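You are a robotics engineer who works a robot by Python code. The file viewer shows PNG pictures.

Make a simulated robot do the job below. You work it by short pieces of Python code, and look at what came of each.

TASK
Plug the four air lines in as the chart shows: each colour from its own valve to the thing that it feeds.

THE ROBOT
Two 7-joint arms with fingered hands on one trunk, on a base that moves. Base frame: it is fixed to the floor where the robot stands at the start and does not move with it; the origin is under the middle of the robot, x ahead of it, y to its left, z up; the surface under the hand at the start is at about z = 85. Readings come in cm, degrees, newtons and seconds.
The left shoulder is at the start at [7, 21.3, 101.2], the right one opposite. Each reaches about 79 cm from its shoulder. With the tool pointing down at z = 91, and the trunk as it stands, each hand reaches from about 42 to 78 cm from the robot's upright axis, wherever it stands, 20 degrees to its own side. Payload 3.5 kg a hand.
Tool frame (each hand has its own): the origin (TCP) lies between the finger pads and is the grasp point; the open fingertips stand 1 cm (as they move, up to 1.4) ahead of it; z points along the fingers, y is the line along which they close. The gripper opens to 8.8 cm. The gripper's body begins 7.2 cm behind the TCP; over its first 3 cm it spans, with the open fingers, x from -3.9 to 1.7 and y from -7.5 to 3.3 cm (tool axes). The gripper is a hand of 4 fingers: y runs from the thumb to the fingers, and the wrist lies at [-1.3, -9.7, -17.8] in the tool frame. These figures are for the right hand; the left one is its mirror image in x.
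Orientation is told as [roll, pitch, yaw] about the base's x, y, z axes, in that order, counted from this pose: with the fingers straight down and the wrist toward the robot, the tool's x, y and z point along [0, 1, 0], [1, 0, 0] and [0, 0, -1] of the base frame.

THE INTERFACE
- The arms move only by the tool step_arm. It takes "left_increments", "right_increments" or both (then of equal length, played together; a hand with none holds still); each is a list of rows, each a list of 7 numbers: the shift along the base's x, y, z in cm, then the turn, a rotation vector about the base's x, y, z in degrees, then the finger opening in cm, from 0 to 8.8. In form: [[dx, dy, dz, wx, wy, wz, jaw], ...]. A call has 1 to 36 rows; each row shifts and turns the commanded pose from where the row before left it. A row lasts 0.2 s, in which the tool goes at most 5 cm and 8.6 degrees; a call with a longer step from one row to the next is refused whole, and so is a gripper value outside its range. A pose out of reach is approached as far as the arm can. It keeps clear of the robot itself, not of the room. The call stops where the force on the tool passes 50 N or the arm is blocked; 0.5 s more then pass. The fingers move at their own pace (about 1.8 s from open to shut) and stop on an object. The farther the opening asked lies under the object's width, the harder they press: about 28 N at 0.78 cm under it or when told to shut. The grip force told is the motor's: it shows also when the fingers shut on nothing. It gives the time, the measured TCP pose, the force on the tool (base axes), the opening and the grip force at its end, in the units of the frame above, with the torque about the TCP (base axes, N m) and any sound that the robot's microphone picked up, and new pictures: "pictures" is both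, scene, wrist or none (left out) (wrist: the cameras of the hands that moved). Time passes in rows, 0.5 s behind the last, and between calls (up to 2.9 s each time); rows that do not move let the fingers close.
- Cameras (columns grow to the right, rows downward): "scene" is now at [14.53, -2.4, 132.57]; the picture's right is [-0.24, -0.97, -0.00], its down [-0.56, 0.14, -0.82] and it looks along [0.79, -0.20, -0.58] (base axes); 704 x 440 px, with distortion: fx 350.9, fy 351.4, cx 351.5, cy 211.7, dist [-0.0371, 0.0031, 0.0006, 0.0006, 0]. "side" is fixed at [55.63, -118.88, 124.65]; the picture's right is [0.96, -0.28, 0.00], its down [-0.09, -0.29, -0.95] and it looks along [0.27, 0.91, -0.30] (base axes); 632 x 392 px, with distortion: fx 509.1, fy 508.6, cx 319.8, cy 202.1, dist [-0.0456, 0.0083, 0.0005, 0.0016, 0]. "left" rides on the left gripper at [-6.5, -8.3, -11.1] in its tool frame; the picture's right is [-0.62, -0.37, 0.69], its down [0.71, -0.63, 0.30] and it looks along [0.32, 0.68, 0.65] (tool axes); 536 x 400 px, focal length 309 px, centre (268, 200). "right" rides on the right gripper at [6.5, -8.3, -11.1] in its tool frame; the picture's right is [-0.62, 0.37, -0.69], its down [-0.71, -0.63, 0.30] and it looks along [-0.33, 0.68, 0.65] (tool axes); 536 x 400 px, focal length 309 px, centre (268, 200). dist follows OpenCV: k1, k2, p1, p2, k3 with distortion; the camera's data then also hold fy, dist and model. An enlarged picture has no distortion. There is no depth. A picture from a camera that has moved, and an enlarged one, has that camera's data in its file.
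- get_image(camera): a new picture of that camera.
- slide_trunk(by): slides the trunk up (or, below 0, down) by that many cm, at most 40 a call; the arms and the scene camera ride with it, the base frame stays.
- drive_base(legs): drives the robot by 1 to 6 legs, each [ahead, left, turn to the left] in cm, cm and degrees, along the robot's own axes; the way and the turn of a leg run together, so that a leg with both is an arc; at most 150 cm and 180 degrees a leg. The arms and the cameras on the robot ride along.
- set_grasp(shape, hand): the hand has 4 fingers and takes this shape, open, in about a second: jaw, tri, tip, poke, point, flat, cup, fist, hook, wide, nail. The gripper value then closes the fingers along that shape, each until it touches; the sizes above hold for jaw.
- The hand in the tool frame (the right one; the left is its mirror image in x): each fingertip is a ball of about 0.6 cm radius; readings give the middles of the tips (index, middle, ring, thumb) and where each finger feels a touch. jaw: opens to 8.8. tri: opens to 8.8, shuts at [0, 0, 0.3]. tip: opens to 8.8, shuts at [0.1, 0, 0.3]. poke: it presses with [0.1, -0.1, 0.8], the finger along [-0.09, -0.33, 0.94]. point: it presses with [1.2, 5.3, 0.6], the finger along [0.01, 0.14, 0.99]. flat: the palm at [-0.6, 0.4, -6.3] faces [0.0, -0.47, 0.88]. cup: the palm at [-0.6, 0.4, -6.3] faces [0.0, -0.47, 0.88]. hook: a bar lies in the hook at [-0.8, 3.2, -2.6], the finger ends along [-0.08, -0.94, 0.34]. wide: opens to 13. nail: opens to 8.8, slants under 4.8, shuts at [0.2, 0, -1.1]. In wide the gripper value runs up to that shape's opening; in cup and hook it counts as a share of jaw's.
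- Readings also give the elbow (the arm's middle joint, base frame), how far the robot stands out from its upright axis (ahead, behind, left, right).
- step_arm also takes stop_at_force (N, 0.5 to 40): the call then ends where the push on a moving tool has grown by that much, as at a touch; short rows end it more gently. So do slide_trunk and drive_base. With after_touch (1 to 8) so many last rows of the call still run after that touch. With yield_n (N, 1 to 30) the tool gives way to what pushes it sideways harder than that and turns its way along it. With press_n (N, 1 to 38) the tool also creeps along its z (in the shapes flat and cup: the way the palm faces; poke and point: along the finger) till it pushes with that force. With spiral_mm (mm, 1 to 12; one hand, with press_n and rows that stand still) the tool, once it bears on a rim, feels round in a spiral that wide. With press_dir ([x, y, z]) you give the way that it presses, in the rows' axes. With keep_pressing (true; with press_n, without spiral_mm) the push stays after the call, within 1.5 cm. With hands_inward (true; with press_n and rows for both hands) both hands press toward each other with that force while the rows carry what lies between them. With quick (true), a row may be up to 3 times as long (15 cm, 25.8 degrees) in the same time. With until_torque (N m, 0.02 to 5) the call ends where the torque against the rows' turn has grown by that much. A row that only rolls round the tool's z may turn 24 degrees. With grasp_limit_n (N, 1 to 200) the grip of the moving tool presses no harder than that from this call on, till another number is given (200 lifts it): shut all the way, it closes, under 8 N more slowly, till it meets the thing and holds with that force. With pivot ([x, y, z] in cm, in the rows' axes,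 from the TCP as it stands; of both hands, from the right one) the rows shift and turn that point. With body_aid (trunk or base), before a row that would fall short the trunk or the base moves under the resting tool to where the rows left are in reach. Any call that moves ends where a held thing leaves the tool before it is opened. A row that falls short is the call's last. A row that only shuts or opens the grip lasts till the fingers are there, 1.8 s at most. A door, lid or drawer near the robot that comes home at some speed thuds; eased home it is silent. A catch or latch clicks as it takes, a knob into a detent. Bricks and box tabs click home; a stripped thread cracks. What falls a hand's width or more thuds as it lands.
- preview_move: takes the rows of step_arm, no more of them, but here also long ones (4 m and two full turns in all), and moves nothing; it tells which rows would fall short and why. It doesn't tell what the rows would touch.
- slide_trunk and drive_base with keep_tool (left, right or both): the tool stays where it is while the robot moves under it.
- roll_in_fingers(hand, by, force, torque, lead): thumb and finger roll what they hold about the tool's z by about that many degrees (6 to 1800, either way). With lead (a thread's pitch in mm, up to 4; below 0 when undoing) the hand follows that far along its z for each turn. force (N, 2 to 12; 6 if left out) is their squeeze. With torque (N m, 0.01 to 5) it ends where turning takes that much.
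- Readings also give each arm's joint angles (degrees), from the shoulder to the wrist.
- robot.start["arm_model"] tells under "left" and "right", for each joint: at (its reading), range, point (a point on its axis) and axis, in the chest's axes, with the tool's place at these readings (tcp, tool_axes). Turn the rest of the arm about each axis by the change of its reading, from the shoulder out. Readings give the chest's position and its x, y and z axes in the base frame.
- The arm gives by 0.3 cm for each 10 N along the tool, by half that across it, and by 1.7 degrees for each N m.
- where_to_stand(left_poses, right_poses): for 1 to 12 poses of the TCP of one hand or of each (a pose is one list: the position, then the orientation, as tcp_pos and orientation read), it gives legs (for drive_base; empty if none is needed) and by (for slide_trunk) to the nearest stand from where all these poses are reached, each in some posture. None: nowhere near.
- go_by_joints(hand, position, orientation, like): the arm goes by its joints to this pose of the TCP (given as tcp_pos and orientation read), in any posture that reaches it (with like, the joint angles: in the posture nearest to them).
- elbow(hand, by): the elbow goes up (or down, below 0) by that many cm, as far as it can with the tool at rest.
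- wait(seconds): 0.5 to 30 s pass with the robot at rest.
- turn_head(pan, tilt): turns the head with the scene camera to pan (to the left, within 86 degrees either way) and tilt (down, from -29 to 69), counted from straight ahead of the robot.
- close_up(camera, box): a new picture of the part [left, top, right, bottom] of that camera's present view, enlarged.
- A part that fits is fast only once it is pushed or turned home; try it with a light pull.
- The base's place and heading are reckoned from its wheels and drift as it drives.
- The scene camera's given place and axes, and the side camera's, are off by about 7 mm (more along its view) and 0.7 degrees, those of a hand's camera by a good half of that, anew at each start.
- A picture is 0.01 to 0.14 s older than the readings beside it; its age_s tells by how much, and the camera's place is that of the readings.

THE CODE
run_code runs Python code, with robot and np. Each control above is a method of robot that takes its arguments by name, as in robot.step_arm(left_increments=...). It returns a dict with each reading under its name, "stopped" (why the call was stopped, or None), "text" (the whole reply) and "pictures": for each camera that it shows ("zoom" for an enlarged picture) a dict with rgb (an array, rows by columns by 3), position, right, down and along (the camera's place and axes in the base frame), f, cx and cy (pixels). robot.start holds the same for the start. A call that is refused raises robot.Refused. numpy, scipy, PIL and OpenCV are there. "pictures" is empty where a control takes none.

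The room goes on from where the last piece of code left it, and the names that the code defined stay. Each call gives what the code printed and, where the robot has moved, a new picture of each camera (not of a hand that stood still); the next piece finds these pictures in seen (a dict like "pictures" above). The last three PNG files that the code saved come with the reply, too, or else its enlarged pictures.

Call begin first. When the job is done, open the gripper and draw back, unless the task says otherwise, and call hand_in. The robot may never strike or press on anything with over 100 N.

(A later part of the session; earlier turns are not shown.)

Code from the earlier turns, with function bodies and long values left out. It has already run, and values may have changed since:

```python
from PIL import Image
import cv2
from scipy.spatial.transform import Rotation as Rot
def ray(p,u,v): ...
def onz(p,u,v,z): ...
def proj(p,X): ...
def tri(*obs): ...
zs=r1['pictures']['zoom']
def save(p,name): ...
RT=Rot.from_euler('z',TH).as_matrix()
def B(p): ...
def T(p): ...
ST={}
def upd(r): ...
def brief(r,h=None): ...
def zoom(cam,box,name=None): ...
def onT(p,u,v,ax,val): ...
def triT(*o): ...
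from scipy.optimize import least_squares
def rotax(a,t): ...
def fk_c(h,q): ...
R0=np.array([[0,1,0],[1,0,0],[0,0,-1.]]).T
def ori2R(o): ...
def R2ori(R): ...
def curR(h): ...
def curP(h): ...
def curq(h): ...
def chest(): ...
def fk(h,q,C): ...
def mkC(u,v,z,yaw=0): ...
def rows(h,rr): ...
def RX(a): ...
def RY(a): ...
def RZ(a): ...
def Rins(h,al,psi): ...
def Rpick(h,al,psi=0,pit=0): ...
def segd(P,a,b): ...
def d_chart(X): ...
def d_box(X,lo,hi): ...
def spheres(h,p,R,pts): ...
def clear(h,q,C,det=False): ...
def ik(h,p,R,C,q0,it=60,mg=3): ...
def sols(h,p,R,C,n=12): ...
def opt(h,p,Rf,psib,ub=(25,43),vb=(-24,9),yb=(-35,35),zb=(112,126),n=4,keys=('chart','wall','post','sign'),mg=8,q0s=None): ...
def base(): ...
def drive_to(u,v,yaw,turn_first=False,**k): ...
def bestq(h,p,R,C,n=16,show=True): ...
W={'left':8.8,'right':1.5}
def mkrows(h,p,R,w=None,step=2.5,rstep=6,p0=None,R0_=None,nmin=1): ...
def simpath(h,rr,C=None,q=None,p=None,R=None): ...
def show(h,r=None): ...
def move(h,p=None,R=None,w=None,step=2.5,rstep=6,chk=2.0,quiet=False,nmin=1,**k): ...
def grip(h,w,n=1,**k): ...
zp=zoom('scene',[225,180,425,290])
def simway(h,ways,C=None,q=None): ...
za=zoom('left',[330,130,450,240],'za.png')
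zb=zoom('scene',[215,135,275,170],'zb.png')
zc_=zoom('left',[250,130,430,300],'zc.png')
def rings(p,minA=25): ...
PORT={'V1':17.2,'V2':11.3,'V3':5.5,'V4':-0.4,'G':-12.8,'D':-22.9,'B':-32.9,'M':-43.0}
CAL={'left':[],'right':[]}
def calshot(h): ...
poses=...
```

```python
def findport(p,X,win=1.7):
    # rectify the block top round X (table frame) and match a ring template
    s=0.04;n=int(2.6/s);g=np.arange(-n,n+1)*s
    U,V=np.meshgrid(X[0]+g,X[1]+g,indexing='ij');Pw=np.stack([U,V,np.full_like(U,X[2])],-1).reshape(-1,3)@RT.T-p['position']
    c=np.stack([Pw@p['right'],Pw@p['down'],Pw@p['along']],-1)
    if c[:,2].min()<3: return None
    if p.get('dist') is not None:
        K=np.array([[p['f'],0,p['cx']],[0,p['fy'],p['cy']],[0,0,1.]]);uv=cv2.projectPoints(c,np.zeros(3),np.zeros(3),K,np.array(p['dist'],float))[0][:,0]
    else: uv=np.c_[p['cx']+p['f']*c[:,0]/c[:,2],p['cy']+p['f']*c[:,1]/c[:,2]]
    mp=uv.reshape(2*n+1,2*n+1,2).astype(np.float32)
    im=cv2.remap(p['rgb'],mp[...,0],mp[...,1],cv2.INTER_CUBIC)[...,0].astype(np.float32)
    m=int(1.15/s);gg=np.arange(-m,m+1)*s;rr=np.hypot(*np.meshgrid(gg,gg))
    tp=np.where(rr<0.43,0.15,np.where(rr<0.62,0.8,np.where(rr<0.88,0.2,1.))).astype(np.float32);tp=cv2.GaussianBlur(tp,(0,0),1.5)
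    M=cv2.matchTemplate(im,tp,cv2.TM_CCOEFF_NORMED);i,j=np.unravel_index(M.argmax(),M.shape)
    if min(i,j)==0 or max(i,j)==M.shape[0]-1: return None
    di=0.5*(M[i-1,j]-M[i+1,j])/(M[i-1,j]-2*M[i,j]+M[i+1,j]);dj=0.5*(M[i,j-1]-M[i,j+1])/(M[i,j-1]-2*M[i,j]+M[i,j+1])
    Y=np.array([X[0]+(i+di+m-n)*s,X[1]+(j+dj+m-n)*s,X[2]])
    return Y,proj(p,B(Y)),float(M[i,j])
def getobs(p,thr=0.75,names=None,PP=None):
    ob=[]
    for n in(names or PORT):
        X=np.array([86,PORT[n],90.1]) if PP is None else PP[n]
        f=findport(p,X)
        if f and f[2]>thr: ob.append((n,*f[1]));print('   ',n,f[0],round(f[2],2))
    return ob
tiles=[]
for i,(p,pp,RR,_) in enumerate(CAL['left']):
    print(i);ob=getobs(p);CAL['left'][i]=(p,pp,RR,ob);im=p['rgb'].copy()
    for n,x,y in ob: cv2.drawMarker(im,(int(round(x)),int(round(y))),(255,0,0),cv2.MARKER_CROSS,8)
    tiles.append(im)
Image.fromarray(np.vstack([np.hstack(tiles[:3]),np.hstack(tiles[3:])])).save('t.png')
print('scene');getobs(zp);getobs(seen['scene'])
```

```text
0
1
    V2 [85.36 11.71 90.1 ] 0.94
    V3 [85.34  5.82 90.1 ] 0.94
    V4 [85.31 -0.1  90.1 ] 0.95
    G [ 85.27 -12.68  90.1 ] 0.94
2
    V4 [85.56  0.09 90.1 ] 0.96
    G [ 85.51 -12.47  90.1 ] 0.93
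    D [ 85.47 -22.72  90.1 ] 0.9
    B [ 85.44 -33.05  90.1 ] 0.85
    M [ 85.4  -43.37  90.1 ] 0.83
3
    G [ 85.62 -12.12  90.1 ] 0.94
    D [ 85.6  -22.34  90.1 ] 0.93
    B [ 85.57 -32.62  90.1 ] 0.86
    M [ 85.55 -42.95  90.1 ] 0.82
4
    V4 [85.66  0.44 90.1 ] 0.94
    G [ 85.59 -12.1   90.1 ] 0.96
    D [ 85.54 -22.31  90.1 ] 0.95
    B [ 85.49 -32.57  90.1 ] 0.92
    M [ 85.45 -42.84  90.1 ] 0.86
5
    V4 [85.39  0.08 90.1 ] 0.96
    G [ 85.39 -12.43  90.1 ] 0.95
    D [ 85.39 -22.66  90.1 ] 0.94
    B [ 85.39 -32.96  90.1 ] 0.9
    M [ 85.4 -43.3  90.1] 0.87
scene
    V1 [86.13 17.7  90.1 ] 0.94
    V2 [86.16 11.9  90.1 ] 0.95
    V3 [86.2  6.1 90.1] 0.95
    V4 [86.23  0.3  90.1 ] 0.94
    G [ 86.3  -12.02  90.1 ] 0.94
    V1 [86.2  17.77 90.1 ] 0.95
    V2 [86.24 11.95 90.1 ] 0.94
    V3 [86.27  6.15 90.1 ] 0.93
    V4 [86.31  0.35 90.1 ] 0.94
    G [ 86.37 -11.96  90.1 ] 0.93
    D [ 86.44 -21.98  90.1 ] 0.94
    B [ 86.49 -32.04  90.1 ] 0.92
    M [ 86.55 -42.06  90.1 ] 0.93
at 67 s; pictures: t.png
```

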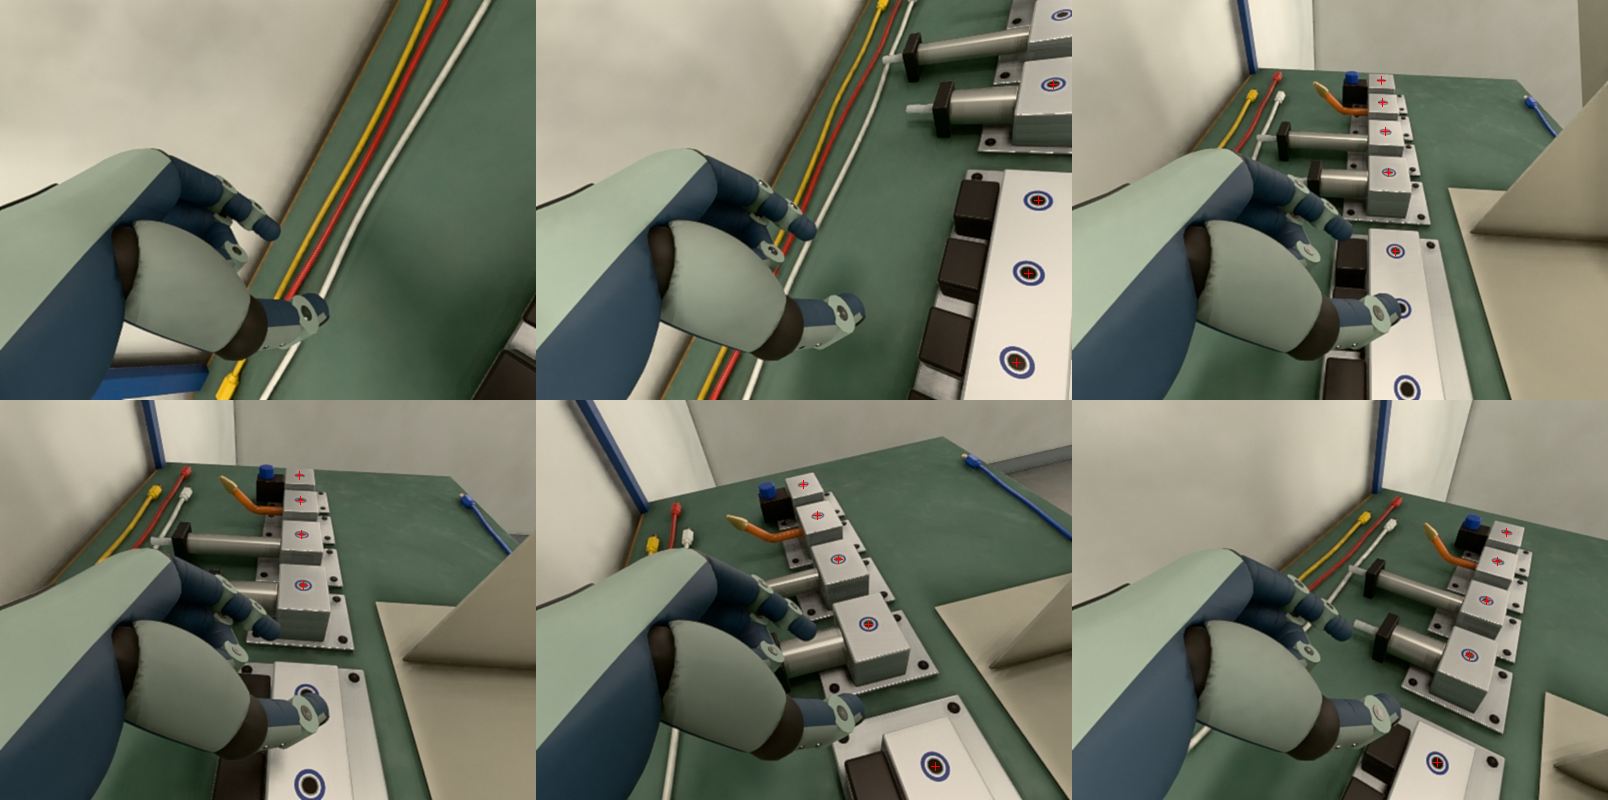

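```python
def calshot(h):
    p=robot.get_image(camera=h)['pictures'][h];ob=getobs(p);CAL[h].append((p,curP(h),curR(h),ob));return p
poses=[([91,10,101],RZ(-10)@RX(-15)@R0),([92,18,99],RZ(-35)@RX(10)@R0),([90,22,99],RZ(-60)@RX(-15)@R0),([87,14,99],RZ(-95)@RX(-30)@R0),([90,20,100],Rins('left',55,-55))]
for pp,RR in poses:
    move('left',pp,RR,quiet=True);print(pp);calshot('left')
def campose(p,h,x):
    # corrected camera: offset x[:3] and small turn x[3:6], both in the camera's own axes
    Rc=np.array([p['right'],p['down'],p['along']]).T;q=dict(p)
    q['position']=np.array(p['position'])+Rc@x[:3];Rn=Rc@Rot.from_rotvec(x[3:6],degrees=True).as_matrix()
    q['right'],q['down'],q['along']=Rn.T;return q
def bundle(h,fixscale=False):
    names=list(PORT)
    def pts(y): return {n:np.array([y[0]+y[3]*(y[5+i]+10)/100,y[5+i],y[1]+y[4]*(y[5+i]+10)/100]) for i,n in enumerate(names)}
    N=len(CAL[h])
    def res(y):
        x=y[:6];P=pts(y[6:19]);dl=y[19:].reshape(N,6);r=[]
        for (p,_,_,ob),d in zip(CAL[h],dl):
            q=campose(p,h,x+d)
            for n,u,v in ob: r+=list((proj(q,B(P[n]))-[u,v])/0.3)
        return np.r_[r,x[:3]/0.3,x[3:]/0.4,(dl/[0.05,0.05,0.05,0.1,0.1,0.1]).ravel(),y[8],y[9]/1,y[10]/0.5,(y[11:19]-list(PORT.values()))/2]
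    y0=np.r_[np.zeros(6),86,90.1,0,0,0,list(PORT.values()),np.zeros(6*N)]
    s=least_squares(res,y0);cov=np.linalg.inv(s.jac.T@s.jac)
    print('cam',s.x[:6],'sd',np.sqrt(np.diag(cov))[:8],'cost',s.cost,len(s.fun)-len(y0))
    P=pts(s.x[6:19]);print(P);print(s.x[19:].reshape(N,6));return s.x[:6],P
XC={}
XC['left'],PP=bundle('left')
```

```text
[91, 10, 101]
    V3 [85.25  5.65 90.1 ] 0.95
[92, 18, 99]
[90, 22, 99]
    V1 [85.51 17.68 90.1 ] 0.94
    V2 [85.48 11.75 90.1 ] 0.95
    V3 [85.45  5.82 90.1 ] 0.95
    V4 [85.42 -0.13 90.1 ] 0.94
[87, 14, 99]
    V1 [85.88 17.94 90.1 ] 0.96
    V2 [85.85 12.04 90.1 ] 0.77
    G [ 85.76 -12.28  90.1 ] 0.92
    D [ 85.74 -22.49  90.1 ] 0.88
    B [ 85.69 -32.73  90.1 ] 0.84
    M [ 85.66 -42.97  90.1 ] 0.83
[90, 20, 100]
    V1 [85.49 17.68 90.1 ] 0.86
    V2 [85.5  11.75 90.1 ] 0.96
    V3 [85.5  5.8 90.1] 0.96
    V4 [85.5  -0.16 90.1 ] 0.95
    G [ 85.5  -12.88  90.1 ] 0.88
    D [ 85.5  -23.33  90.1 ] 0.86
    B [ 85.49 -33.86  90.1 ] 0.81
    M [ 85.49 -44.37  90.1 ] 0.82
cam [-0.17 -0.36  0.63 -0.38 -0.14  0.13] sd [0.06 0.09 0.08 0.14 0.13 0.14 0.08 0.13] cost 9.899814483467711 82
{'V1': array([85.92, 17.34, 90.12]), 'V2': array([85.91, 11.5 , 90.11]), 'V3': array([85.9 ,  5.68, 90.11]), 'V4': array([85.9 , -0.14, 90.1 ]), 'G': array([ 85.88, -12.46,  90.08]), 'D': array([ 85.87, -22.47,  90.07]), 'B': array([ 85.86, -32.5 ,  90.06]), 'M': array([ 85.85, -42.5 ,  90.05])}
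[[-0.   -0.   -0.    0.   -0.   -0.  ]
 [ 0.    0.03 -0.01 -0.05  0.01  0.03]
 [ 0.01  0.04 -0.03  0.01 -0.03 -0.04]
 [ 0.02 -0.04 -0.    0.08  0.03 -0.02]
 [-0.   -0.    0.03 -0.03 -0.05 -0.05]
 [-0.01  0.   -0.   -0.    0.05  0.06]
 [-0.01 -0.01  0.01  0.02 -0.02 -0.01]
 [ 0.   -0.    0.    0.   -0.    0.  ]
 [ 0.01  0.01 -0.   -0.03 -0.01 -0.03]
 [-0.01 -0.01  0.    0.01 -0.03 -0.02]
 [-0.02 -0.02  0.02 -0.04  0.04  0.09]]
at 77 s; pictures: scene, left, side
```

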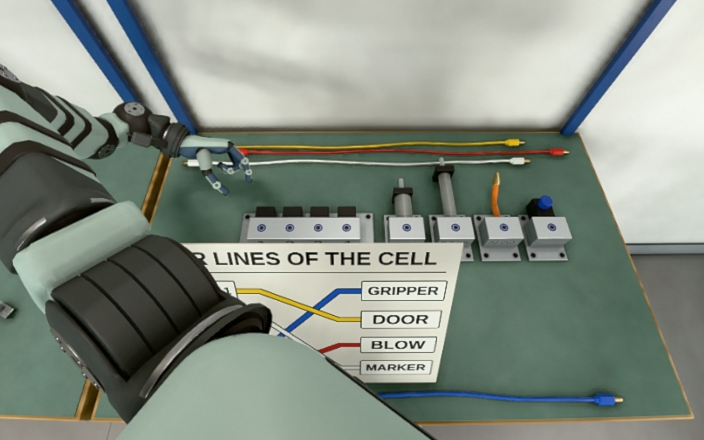

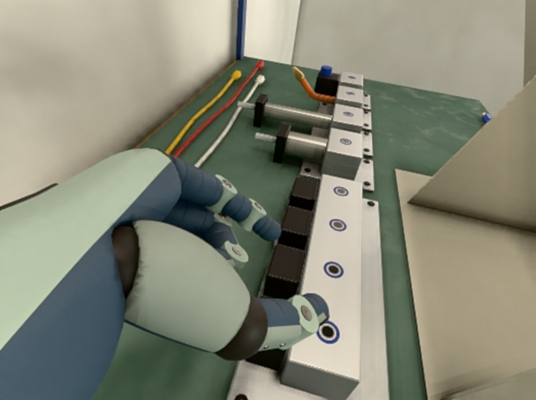

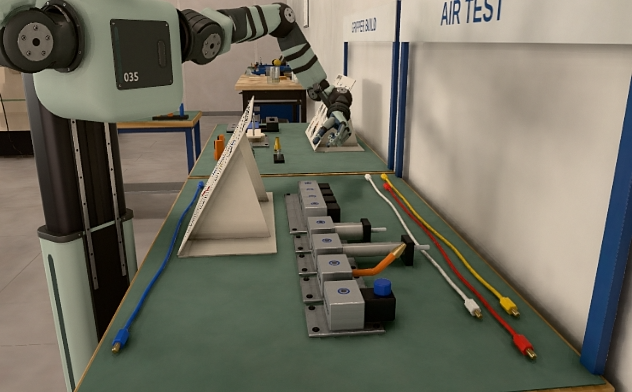

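```python
def cc(p,h): return campose(p,h,XC[h])
A_,C_=cc(za,'left'),cc(zc_,'left')
for n,a,b in [('f1',(257,283),(330,256)),('f2',(305,288),(368,259)),('r1',(304,172),(359,170)),('r2',(352,177),(406,174)),('tip',(248,317),(326,277)),('cone',(338,108),(388,117))]:
    z={'f1':86.5,'r1':86.5}.get(n,85.8)
    print(n,triT((A_,*a),(C_,*b)),onT(A_,*a,2,z),onT(C_,*b,2,z))
print('yellow hose',onT(A_,232,180,2,85.3),onT(C_,300,210,2,85.3),onT(C_,340,80,2,85.3))
print('white hose',onT(A_,470,280,2,85.3),onT(C_,480,300,2,85.3))
print('edge',onT(A_,70,190,2,85),onT(C_,205,150,2,85))
L=cc(seen['left'],'left')
for t in np.array(ST['left_fingertips'])[[0,3]]: print(proj(L,B(curP('left')+curR('left')@t)))
zsd=zoom('side',[270,170,390,250],'zsd.png');getobs(zsd,0.5);getobs(zs,0.5)
zf=zoom('left',[220,190,350,340],'zf.png')
```

```text
f1 (array([108.42,  27.32,  86.9 ]), [0.1, 0.1]) [108.87  27.78  86.5 ] [108.63  27.8   86.5 ]
f2 (array([108.03,  27.28,  86.23]), [0.08, 0.08]) [108.45  27.75  85.8 ] [108.26  27.77  85.8 ]
r1 (array([108.25,  24.72,  87.1 ]), [0.06, 0.06]) [108.82  25.25  86.5 ] [108.7   25.35  86.5 ]
r2 (array([108.04,  24.9 ,  86.21]), [0.1, 0.1]) [108.48  25.27  85.8 ] [108.22  25.25  85.8 ]
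tip (array([108.81,  28.72,  86.31]), [0.09, 0.09]) [109.35  29.33  85.8 ] [109.13  29.38  85.8 ]
cone (array([108.5 ,  23.81,  86.61]), [0.07, 0.07]) [109.24  24.42  85.8 ] [109.1   24.52  85.8 ]
yellow hose [111.3   27.57  85.3 ] [111.08  29.17  85.3 ] [111.1   25.12  85.3 ]
white hose [106.2   25.72  85.3 ] [106.05  26.7   85.3 ]
edge [116.46  31.8   85.  ] [116.21  31.43  85.  ]
[270.3  231.78]
[312.98 310.57]
    V1 [86.34 16.61 90.1 ] 0.76
    V2 [86.32 10.9  90.1 ] 0.79
    V3 [86.3   5.22 90.1 ] 0.84
    V4 [86.28 -0.48 90.1 ] 0.83
    G [ 86.24 -12.57  90.1 ] 0.93
    D [ 86.2  -22.42  90.1 ] 0.87
    V1 [86.3  16.79 90.1 ] 0.79
    V2 [86.29 11.04 90.1 ] 0.83
    V3 [86.28  5.35 90.1 ] 0.84
    V4 [86.25 -0.39 90.1 ] 0.82
    G [ 86.22 -12.51  90.1 ] 0.87
    D [ 86.18 -22.36  90.1 ] 0.9
    B [ 86.15 -32.21  90.1 ] 0.92
    M [ 86.12 -42.07  90.1 ] 0.93
at 77 s; pictures: zsd.png, zf.png
```

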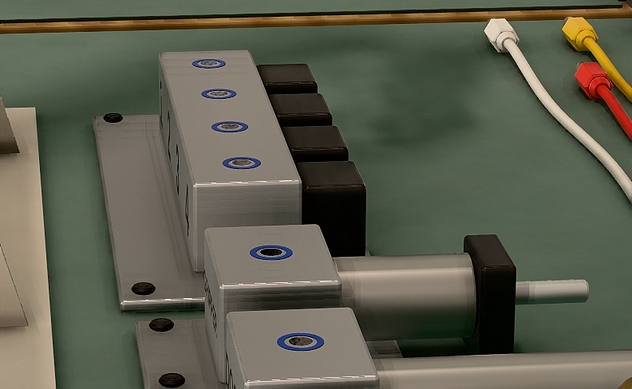

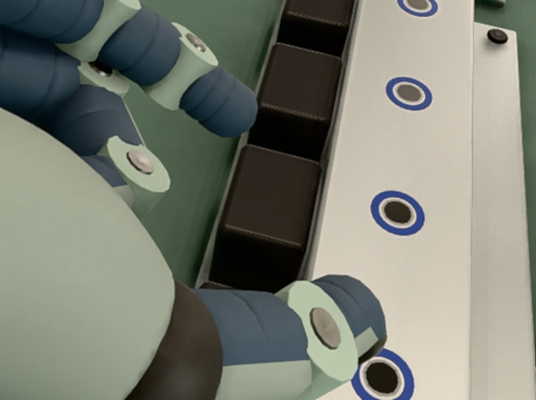

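```python
move('left',[100,22,100],RZ(-25)@R0,quiet=True)
move('left',[107,26.6,93],Rpick('left',50),w=2.4)
move('left',[109.0,26.6,88],Rpick('left',50),step=1.2,stop_at_force=4)
def wz(h,name='w.png',box=None):
    box=box or([215,170,375,330] if h=='left' else [161,170,321,330])
    return cc(zoom(h,box,name),h) if h in XC else zoom(h,box,name)
z=wz('left')
zs_=zoom('side',[345,140,425,200],'s.png')
```

```text
left p [106.85  26.75  93.12] F [ 0.08  0.12 -0.4 ] M [-0.    0.01  0.02] w 2.58 g 0.1 q [110.  15. -24. 101.  27.  20.   6.] {'chart': 10.2, 'table': 9.5, 'wall': 5.3, 'blocks': 6.6}
  > left joints allow a turn about the tool's z of: [150.0, -90.0]
left p [109.1   26.75  88.13] F [ 0.15 -0.28 -0.9 ] M [ 0.01 -0.02 -0.01] w 2.58 g 0.1 q [ 99.  17. -21.  88.  27.  17.   7.] {'chart': 8.3, 'table': 4.5, 'wall': 2.9, 'blocks': 5.1}
  > left joints allow a turn about the tool's z of: [120.0, -70.0]
at 84 s; pictures: scene, left, side, w.png, s.png
```

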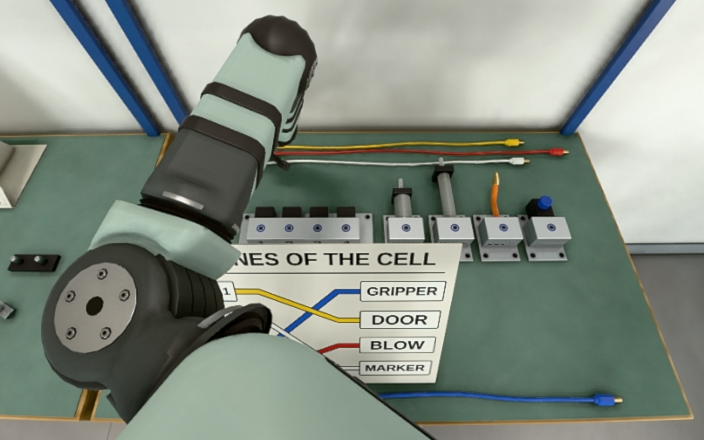

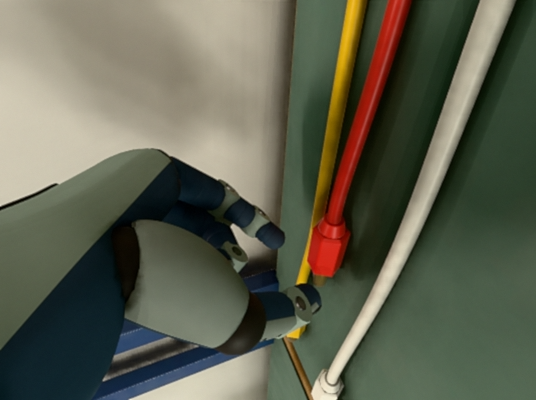

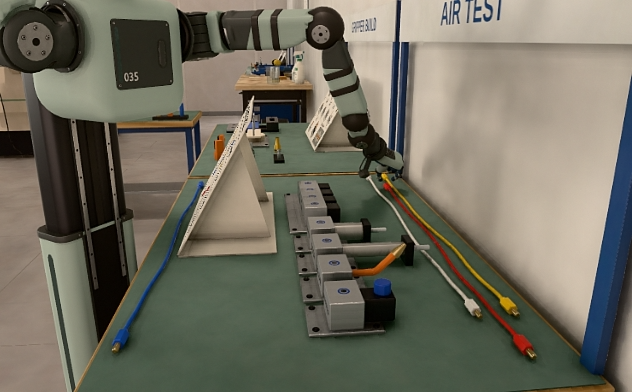

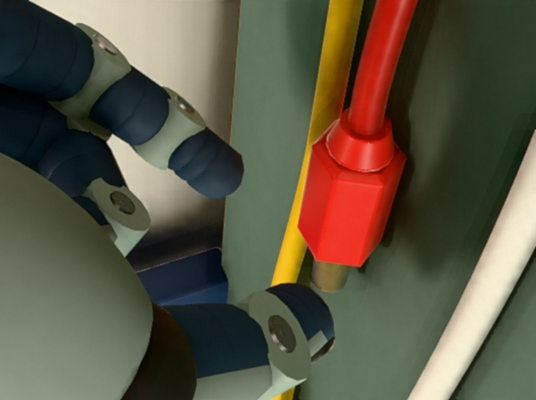

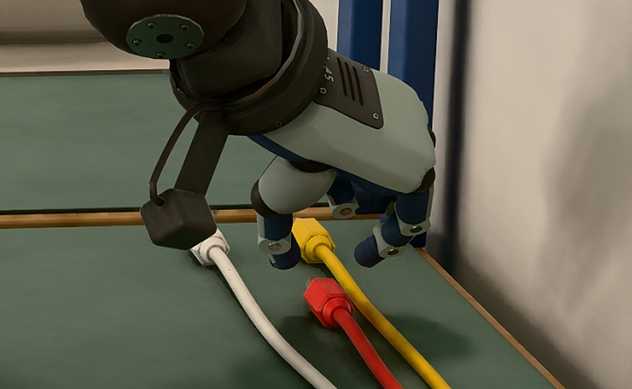

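```python
HR,HL,SL,SR=0.85,2.6,1.5,0.39
def frame(s,ref=(1,0,0),roll=0):
    s=np.array(s,float);s/=np.linalg.norm(s);a=np.array(ref,float);a=a-s*(a@s);a/=np.linalg.norm(a);b=np.cross(s,a)
    return np.array([a,b,s]).T@RZ(roll)
def pluglines(c,F):
    # c: middle of the hex's front face; F[:,2] points along the stem
    an=np.radians(np.arange(7)*60);hx=np.c_[HR*np.cos(an),HR*np.sin(an),0*an];a2=np.linspace(0,2*np.pi,25);ci=np.c_[np.cos(a2),np.sin(a2),0*a2]
    L=[hx,hx-[0,0,HL]]+[np.array([h,h-[0,0,HL]]) for h in hx[:6]]+[ci*SR+[0,0,SL],ci*0.45-[0,0,3.65],np.array([[0,0,SL],[0,0,-3.65]])]
    return [l@F.T+c for l in L]
def draw(p,L,name,col=(0,255,255),pts=()):
    im=cv2.resize(p['rgb'],None,fx=2,fy=2,interpolation=cv2.INTER_CUBIC)
    for l in L:
        uv=np.array([proj(p,B(x)) for x in l])*2+0.5;cv2.polylines(im,[np.round(uv*16).astype(np.int32)],False,col,1,cv2.LINE_AA,4)
    for x in pts:
        u=proj(p,B(x))*2+0.5;cv2.drawMarker(im,(int(u[0]),int(u[1])),(255,0,255),cv2.MARKER_CROSS,14)
    if name: Image.fromarray(im).save(name)
    return im
def tips(h): return [curP(h)+curR(h)@t for t in np.array(ST[h+'_fingertips'])[[0,3]]]
print(tips('left'))
draw(z,pluglines(np.array([109.1,27.85,85.75]),frame([0,1,0])),'o.png',pts=tips('left'))
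move('left',[109.0,26.5,86.5],None,step=0.4,stop_at_force=3)
z=wz('left');zs_=zoom('side',[355,155,415,195],'s.png')
```

```text
[array([110.95,  26.99,  87.93]), array([107.2 ,  26.85,  87.92])]
left p [109.1   26.34  86.34] F [-0.44  1.34  0.9 ] M [ 0.   -0.02 -0.01] w 2.58 g 0.1 q [ 96.  17. -19.  85.  28.  17.   9.] {'chart': 7.5, 'table': 2.8, 'wall': 3.0, 'blocks': 4.6}
  > left joints allow a turn about the tool's z of: [110.0, -60.0]
at 85 s; pictures: scene, left, side, o.png, w.png, s.png
```

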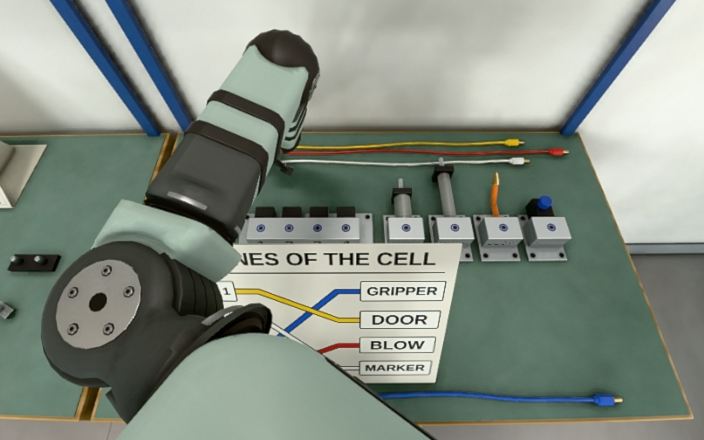

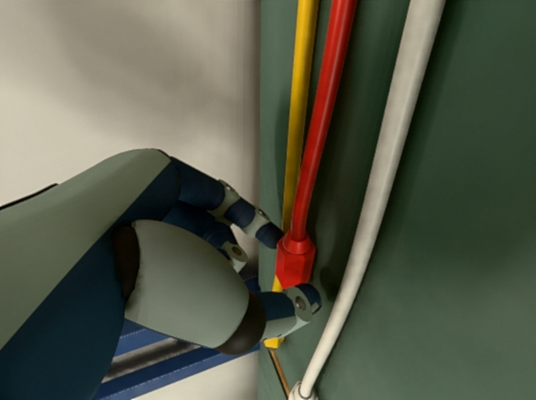

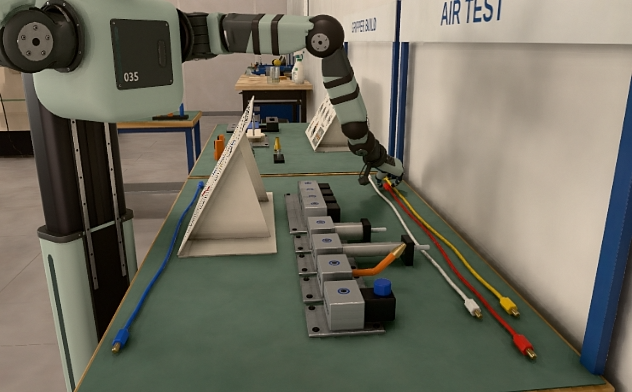

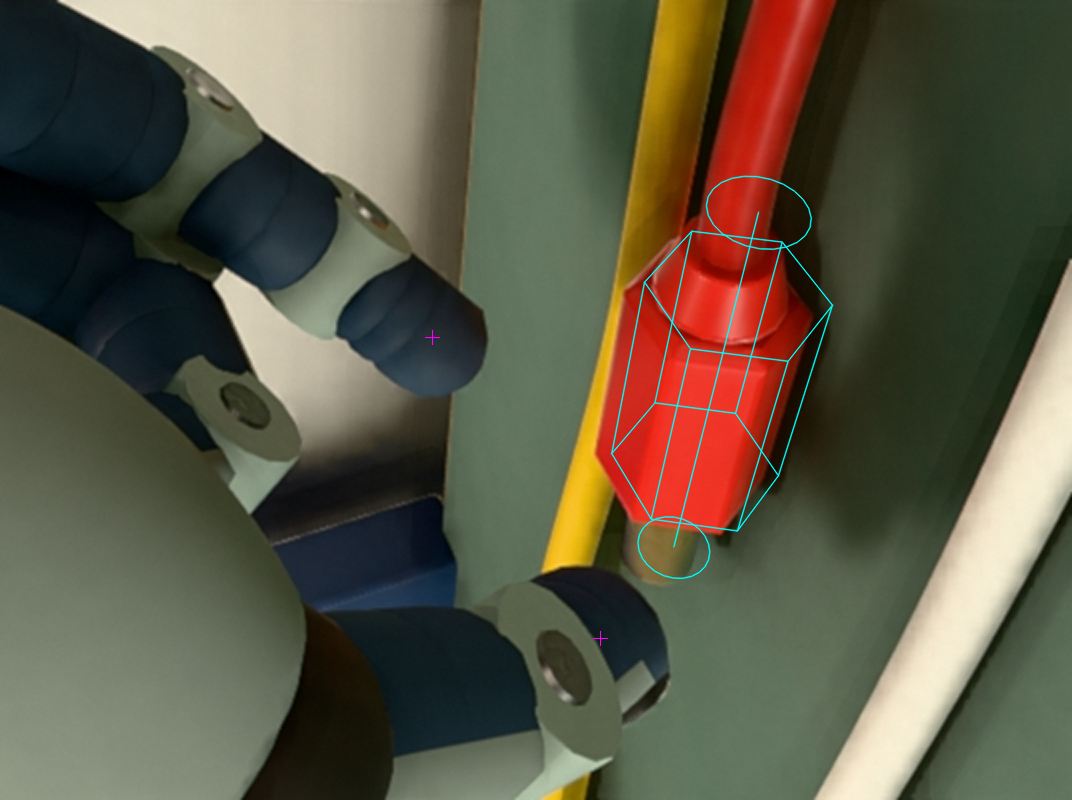

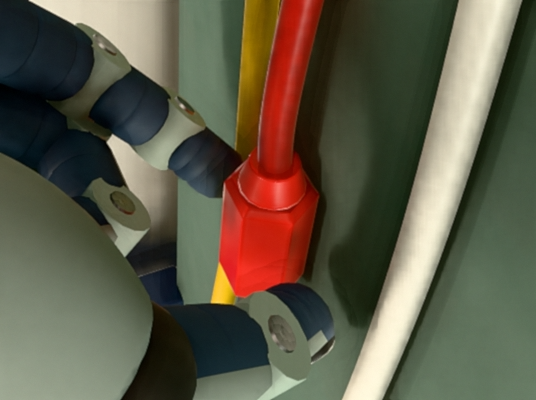

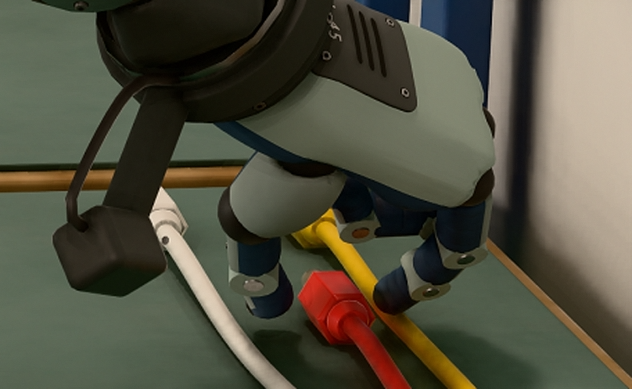

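```python
move('left',[108.5,26.55,86.35],None,step=0.3)
move('left',[108.5,26.55,85.5],None,step=0.12,stop_at_force=3)
print(tips('left'))
z=wz('left');zs_=zoom('side',[355,155,415,195],'s.png')
```

```text
left p [108.47  26.56  86.18] F [-0.51  0.01  0.3 ] M [ 0.01  0.02 -0.02] w 2.6 g 0.1 q [ 96.  17. -19.  87.  28.  18.   9.] {'chart': 7.5, 'table': 2.7, 'wall': 3.7, 'blocks': 4.0}
  > left joints allow a turn about the tool's z of: [120.0, -60.0]
left p [108.39  26.43  86.21] F [ 0.83 -0.67  1.4 ] M [0.01 0.04 0.01] w 2.39 g 0.0 q [ 96.  17. -19.  87.  28.  18.   9.] {'chart': 7.5, 'table': 2.6, 'wall': 3.8, 'blocks': 3.9}
  STOPPED stopped in row 4 (left hand): the force on the tool changed by as much as was asked; the commanded pose now lies on the row's line, as far along as the tool got
  > left joints allow a turn about the tool's z of: [120.0, -60.0]
  > stopped in row 4 (left hand): the force on the tool changed by as much as was asked; the commanded pose now lies on the row's line, as far along as the tool got
[array([110.24,  26.68,  86.01]), array([106.54,  26.58,  85.95])]
at 88 s; pictures: scene, left, side, w.png, s.png
```

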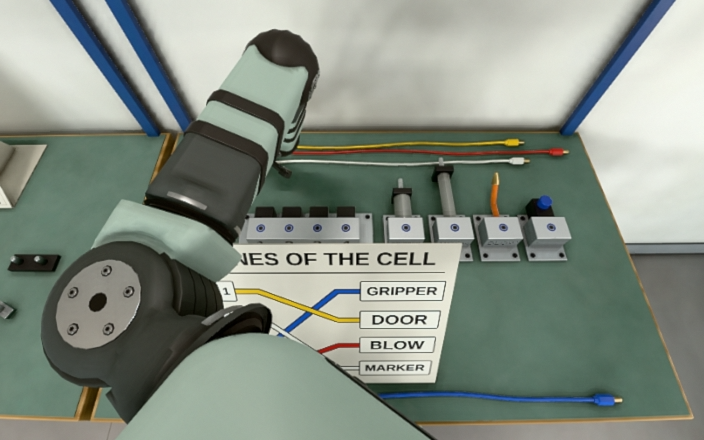

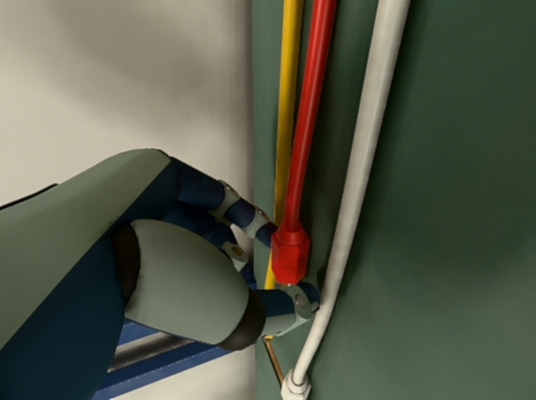

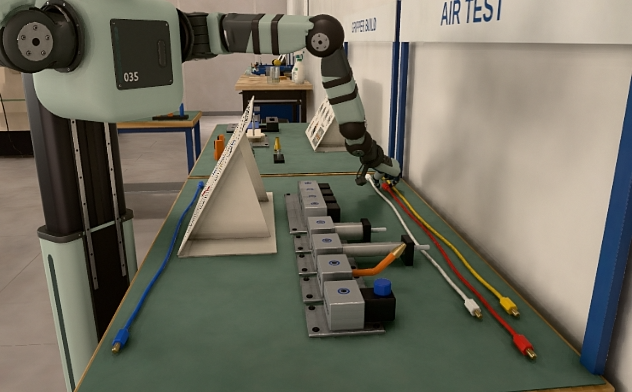

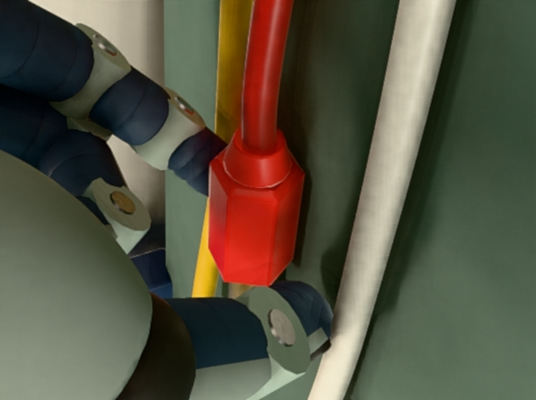

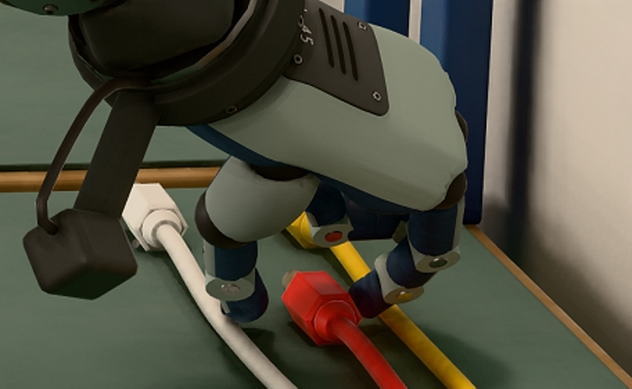

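```python
r=grip('left',1.85,2);show('left',r)
p=curP('left')
move('left',[p[0]+0.05,p[1],85.5],None,step=0.12,stop_at_force=3)
print(tips('left'))
z=wz('left');zs_=zoom('side',[355,155,415,195],'s.png')
```

```text
left p [108.31  26.59  86.27] F [-0.68  0.39  1.1 ] M [ 0.02 -0.03 -0.01] w 1.87 g 2.7 q [ 96.  17. -19.  87.  28.  18.   9.] {'chart': 7.5, 'table': 2.6, 'wall': 3.9, 'blocks': 3.8}
  > left_mean force: [0.03, 0.09, 1.24]
  > left_touch: [[-0.16, 0.94, 0.41], -, -, [-0.27, -0.74, 0.39]]
  > right_mean force: [-0.07, 0.15, -0.14]
  > left joints allow a turn about the tool's z of: [120.0, -60.0]
left p [108.24  26.52  85.82] F [ 0.35 -0.24  1.  ] M [-0.01 -0.02  0.  ] w 1.65 g 1.8 q [ 95.  17. -19.  86.  28.  18.   9.] {'chart': 7.4, 'table': 2.4, 'wall': 3.7, 'blocks': 3.9}
  STOPPED stopped in row 6 (left hand): the force on the tool changed by as much as was asked; the commanded pose now lies on the row's line, as far along as the tool got
  > left_touch: [[-0.1, 1.01, 0.44], -, -, [-0.01, -0.96, 0.37]]
  > left joints allow a turn about the tool's z of: [110.0, -60.0]
  > stopped in row 6 (left hand): the force on the tool changed by as much as was asked; the commanded pose now lies on the row's line, as far along as the tool got
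[array([109.81,  26.73,  85.64]), array([106.86,  26.65,  85.67])]
at 90 s; pictures: scene, left, side, w.png, s.png
```

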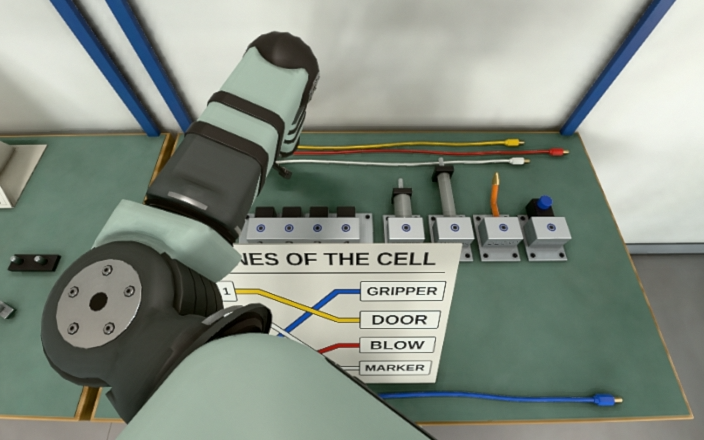

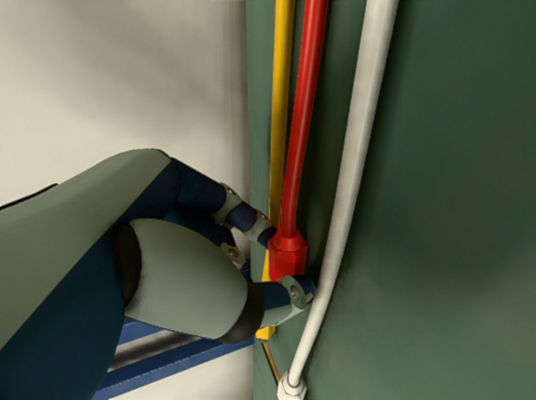

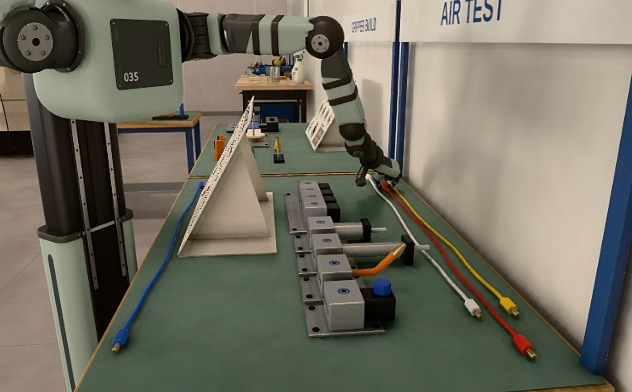

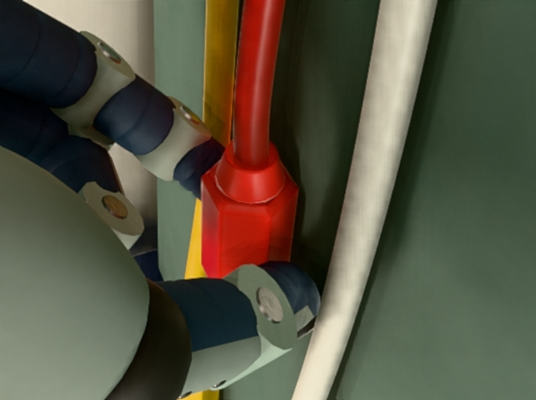

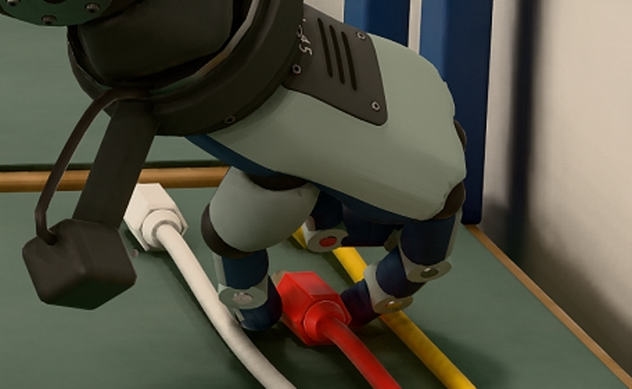

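```python
def rel(h,d,n=1,w=None,rv=(0,0,0),**k):
    if w is not None: W[h]=w
    r=robot.step_arm(**rows(h,[[*(B(d)/n),*(B(rv)/n),W[h]]]*n),**k);upd(r);show(h,r);return r
rel('left',[0,0,0.18])
r=grip('left',0,3);show('left',r)
z=wz('left','w0.png')
rel('left',[-0.5,0,4],n=5)
z=wz('left');zs_=zoom('side',[355,140,415,185],'s.png')
```

```text
left p [108.35  26.47  86.05] F [ 0.09 -0.49  0.6 ] M [-0.01 -0.02  0.  ] w 1.58 g 0.8 q [ 96.  17. -19.  87.  28.  18.   9.] {'chart': 7.4, 'table': 2.5, 'wall': 3.7, 'blocks': 3.9}
  > left_touch: [[0.0, 0.98, 0.37], -, -, [-0.08, -0.81, 0.45]]
  > left joints allow a turn about the tool's z of: [120.0, -60.0]
left p [108.35  26.48  86.04] F [-0.28  0.46 -0.5 ] M [0.04 0.03 0.  ] w 1.38 g 12.4 q [ 96.  17. -19.  87.  28.  18.   9.] {'chart': 7.4, 'table': 2.5, 'wall': 3.7, 'blocks': 3.9}
  > left_mean force: [0.25, 0.12, 0.03]
  > left_touch: [[0.08, 0.86, 0.22], -, -, [-0.1, -0.77, 0.31]]
  > right_mean force: [0.02, -0.03, 0.07]
  > left joints allow a turn about the tool's z of: [120.0, -60.0]
left p [107.98  26.62  90.3 ] F [-0.42 -0.48  0.7 ] M [0.03 0.02 0.02] w 1.44 g 12.4 q [104.  16. -22.  95.  28.  19.   7.] {'chart': 9.5, 'table': 6.8, 'wall': 4.1, 'blocks': 5.2}
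  > left_touch: [[-0.04, 0.77, 0.18], -, -, [-0.23, -0.76, 0.31]]
  > left joints allow a turn about the tool's z of: [130.0, -80.0]
at 94 s; pictures: scene, left, side, w0.png, w.png, s.png
```

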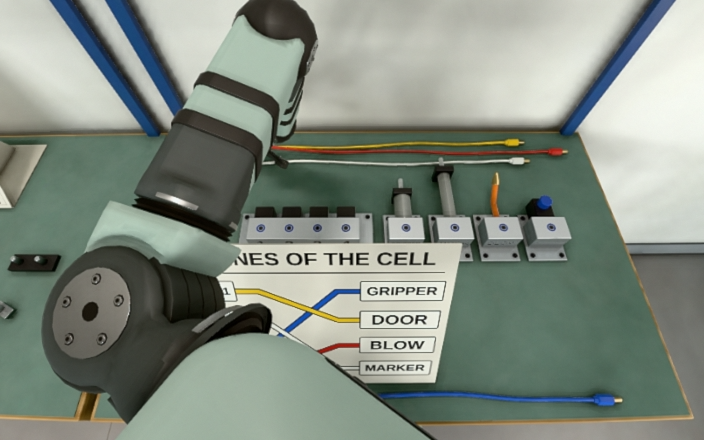

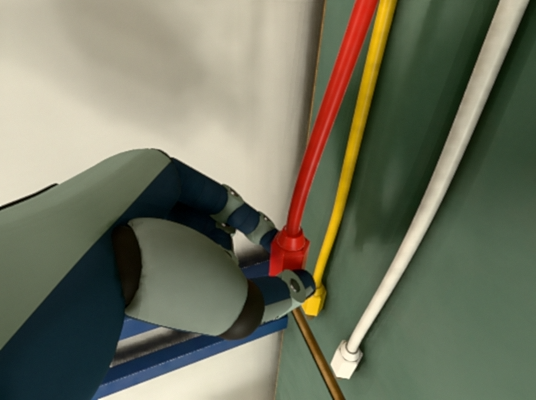

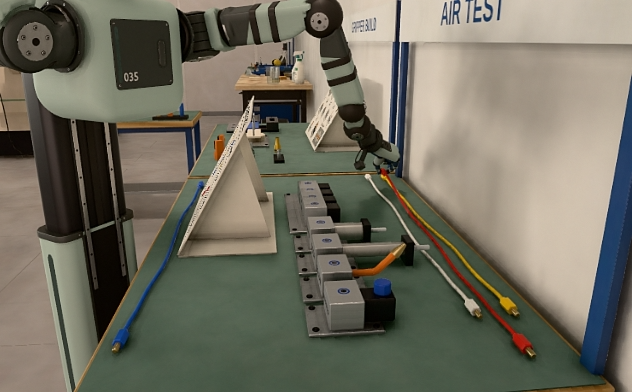

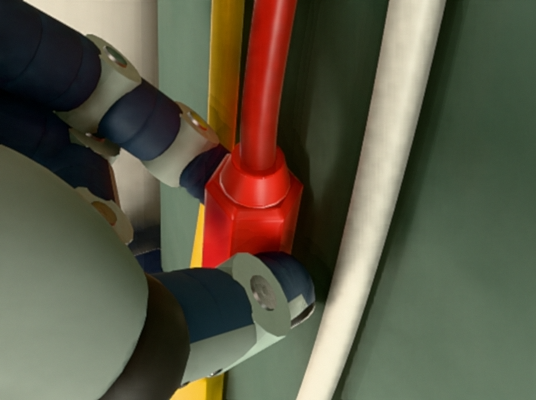

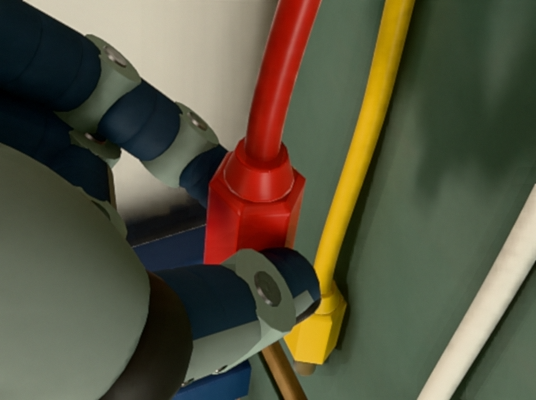

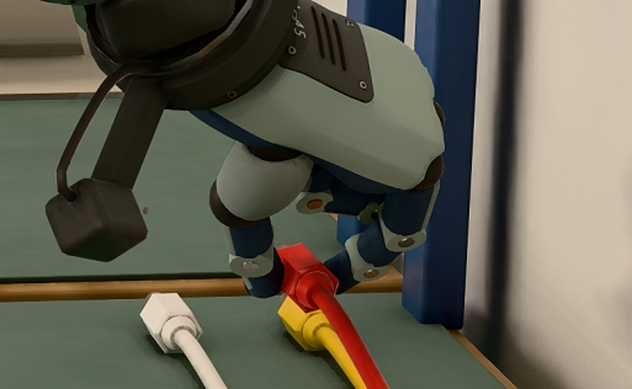

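```python
move('left',[104,22,99],RZ(-10)@RX(0)@R0,step=1.5,rstep=4)
z1=wz('left','w0.png')
move('left',[97,10,101],Rins('left',50,-45),step=1.5,rstep=4)
z2=wz('left')
```

```text
left p [104.05  22.08  98.67] F [-0.49 -0.09 -0.6 ] M [ 0.03 -0.04 -0.01] w 1.36 g 12.3 q [142.  34. -44. 113. -23.  16. -26.] {'wall': 8.0}
  > left_touch: [[-0.08, 0.9, 0.19], -, -, [-0.08, -0.73, 0.22]]
  > left joints allow a turn about the tool's z of: [200.0, -250.0]
left p [ 96.96   9.92 101.22] F [-0.38 -0.17  0.2 ] M [ 0.04 -0.01  0.01] w 1.34 g 12.7 q [137.  62. -27.  90. -49. -40. -26.] {'chart': 10.5, 'wall': 11.2}
  > left_touch: [[0.04, 0.9, 0.16], -, -, [0.01, -0.67, 0.28]]
  > left joints allow a turn about the tool's z of: [20.0, -190.0]
at 102 s; pictures: scene, left, side, w0.png, w.png
```

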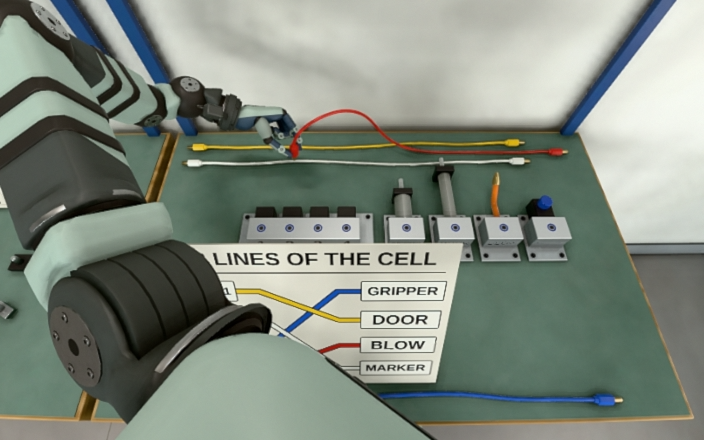

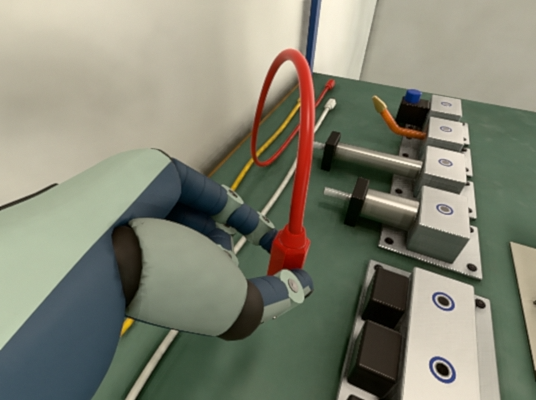

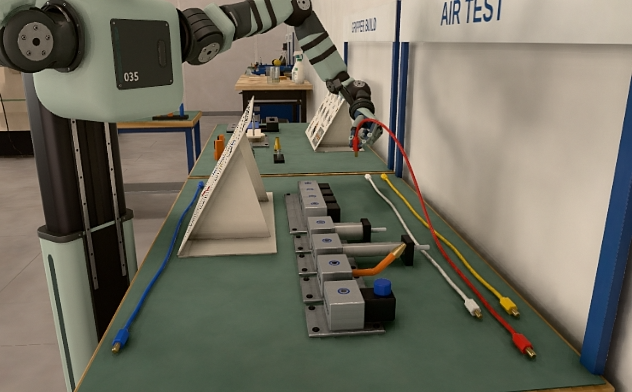

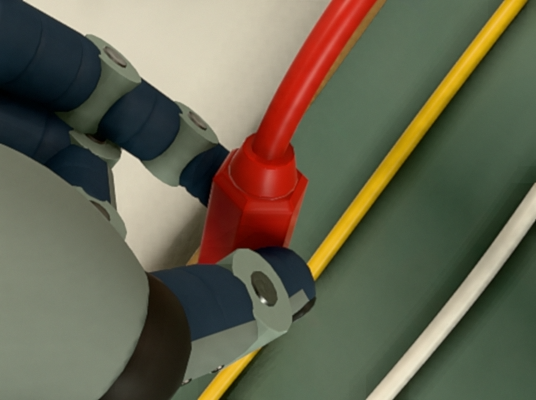

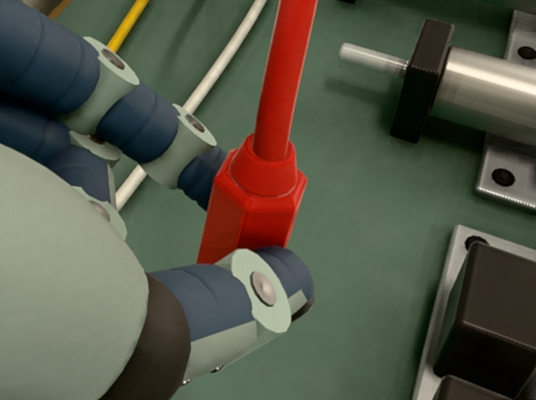

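```python
move('left',[86.0,0,97],Rins('left',50,-55),step=1.5,rstep=4)
def zoomat(cam,X,half,name=None,ref=None):
    p=ref or robot.get_image(camera=cam)['pictures'][cam];u,v=proj(p,B(X));H,Wd=p['rgb'].shape[:2]
    hh=half*p['f']/np.linalg.norm(B(X)-p['position']);hw=hh*Wd/H
    return zoom(cam,[max(0,u-hw),max(0,v-hh),min(Wd,u+hw),min(H,v+hh)],name)
def fixcam(p,names,thr=0.7):
    # turn the camera a little so that the seen ports fall on their known places
    a=[];b=[]
    for n in names:
        f=findport(p,PP[n])
        if f and f[2]>thr:
            o,d=ray(p,*f[1]);a.append(d);t=B(PP[n])-o;b.append(t/np.linalg.norm(t))
    if not a: print('no port seen');return None
    a=np.mean(a,0);b=np.mean(b,0);Rm=Rot.from_rotvec(np.cross(a,b)).as_matrix();q=dict(p)
    for k in('right','down','along'): q[k]=Rm@p[k]
    q['fix']=Rm;return q
sz=zoomat('side',[86,0,94],6,'s.png');cz=zoomat('scene',[86,0,94],6,'c.png');z=wz('left')
```

```text
left p [86.06 -0.12 97.1 ] F [ 0.76 -0.27 -0.1 ] M [ 0.04 -0.   -0.02] w 1.34 g 12.5 q [123.  50. -16. 112. -45. -22. -43.] {'chart': 8.1, 'blocks': 6.8}
  > left_touch: [[0.01, 0.88, 0.22], -, -, [0.01, -0.68, 0.33]]
  > left joints allow a turn about the tool's z of: [70.0, -280.0]
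at 105 s; pictures: scene, left, side, s.png, c.png, w.png
```

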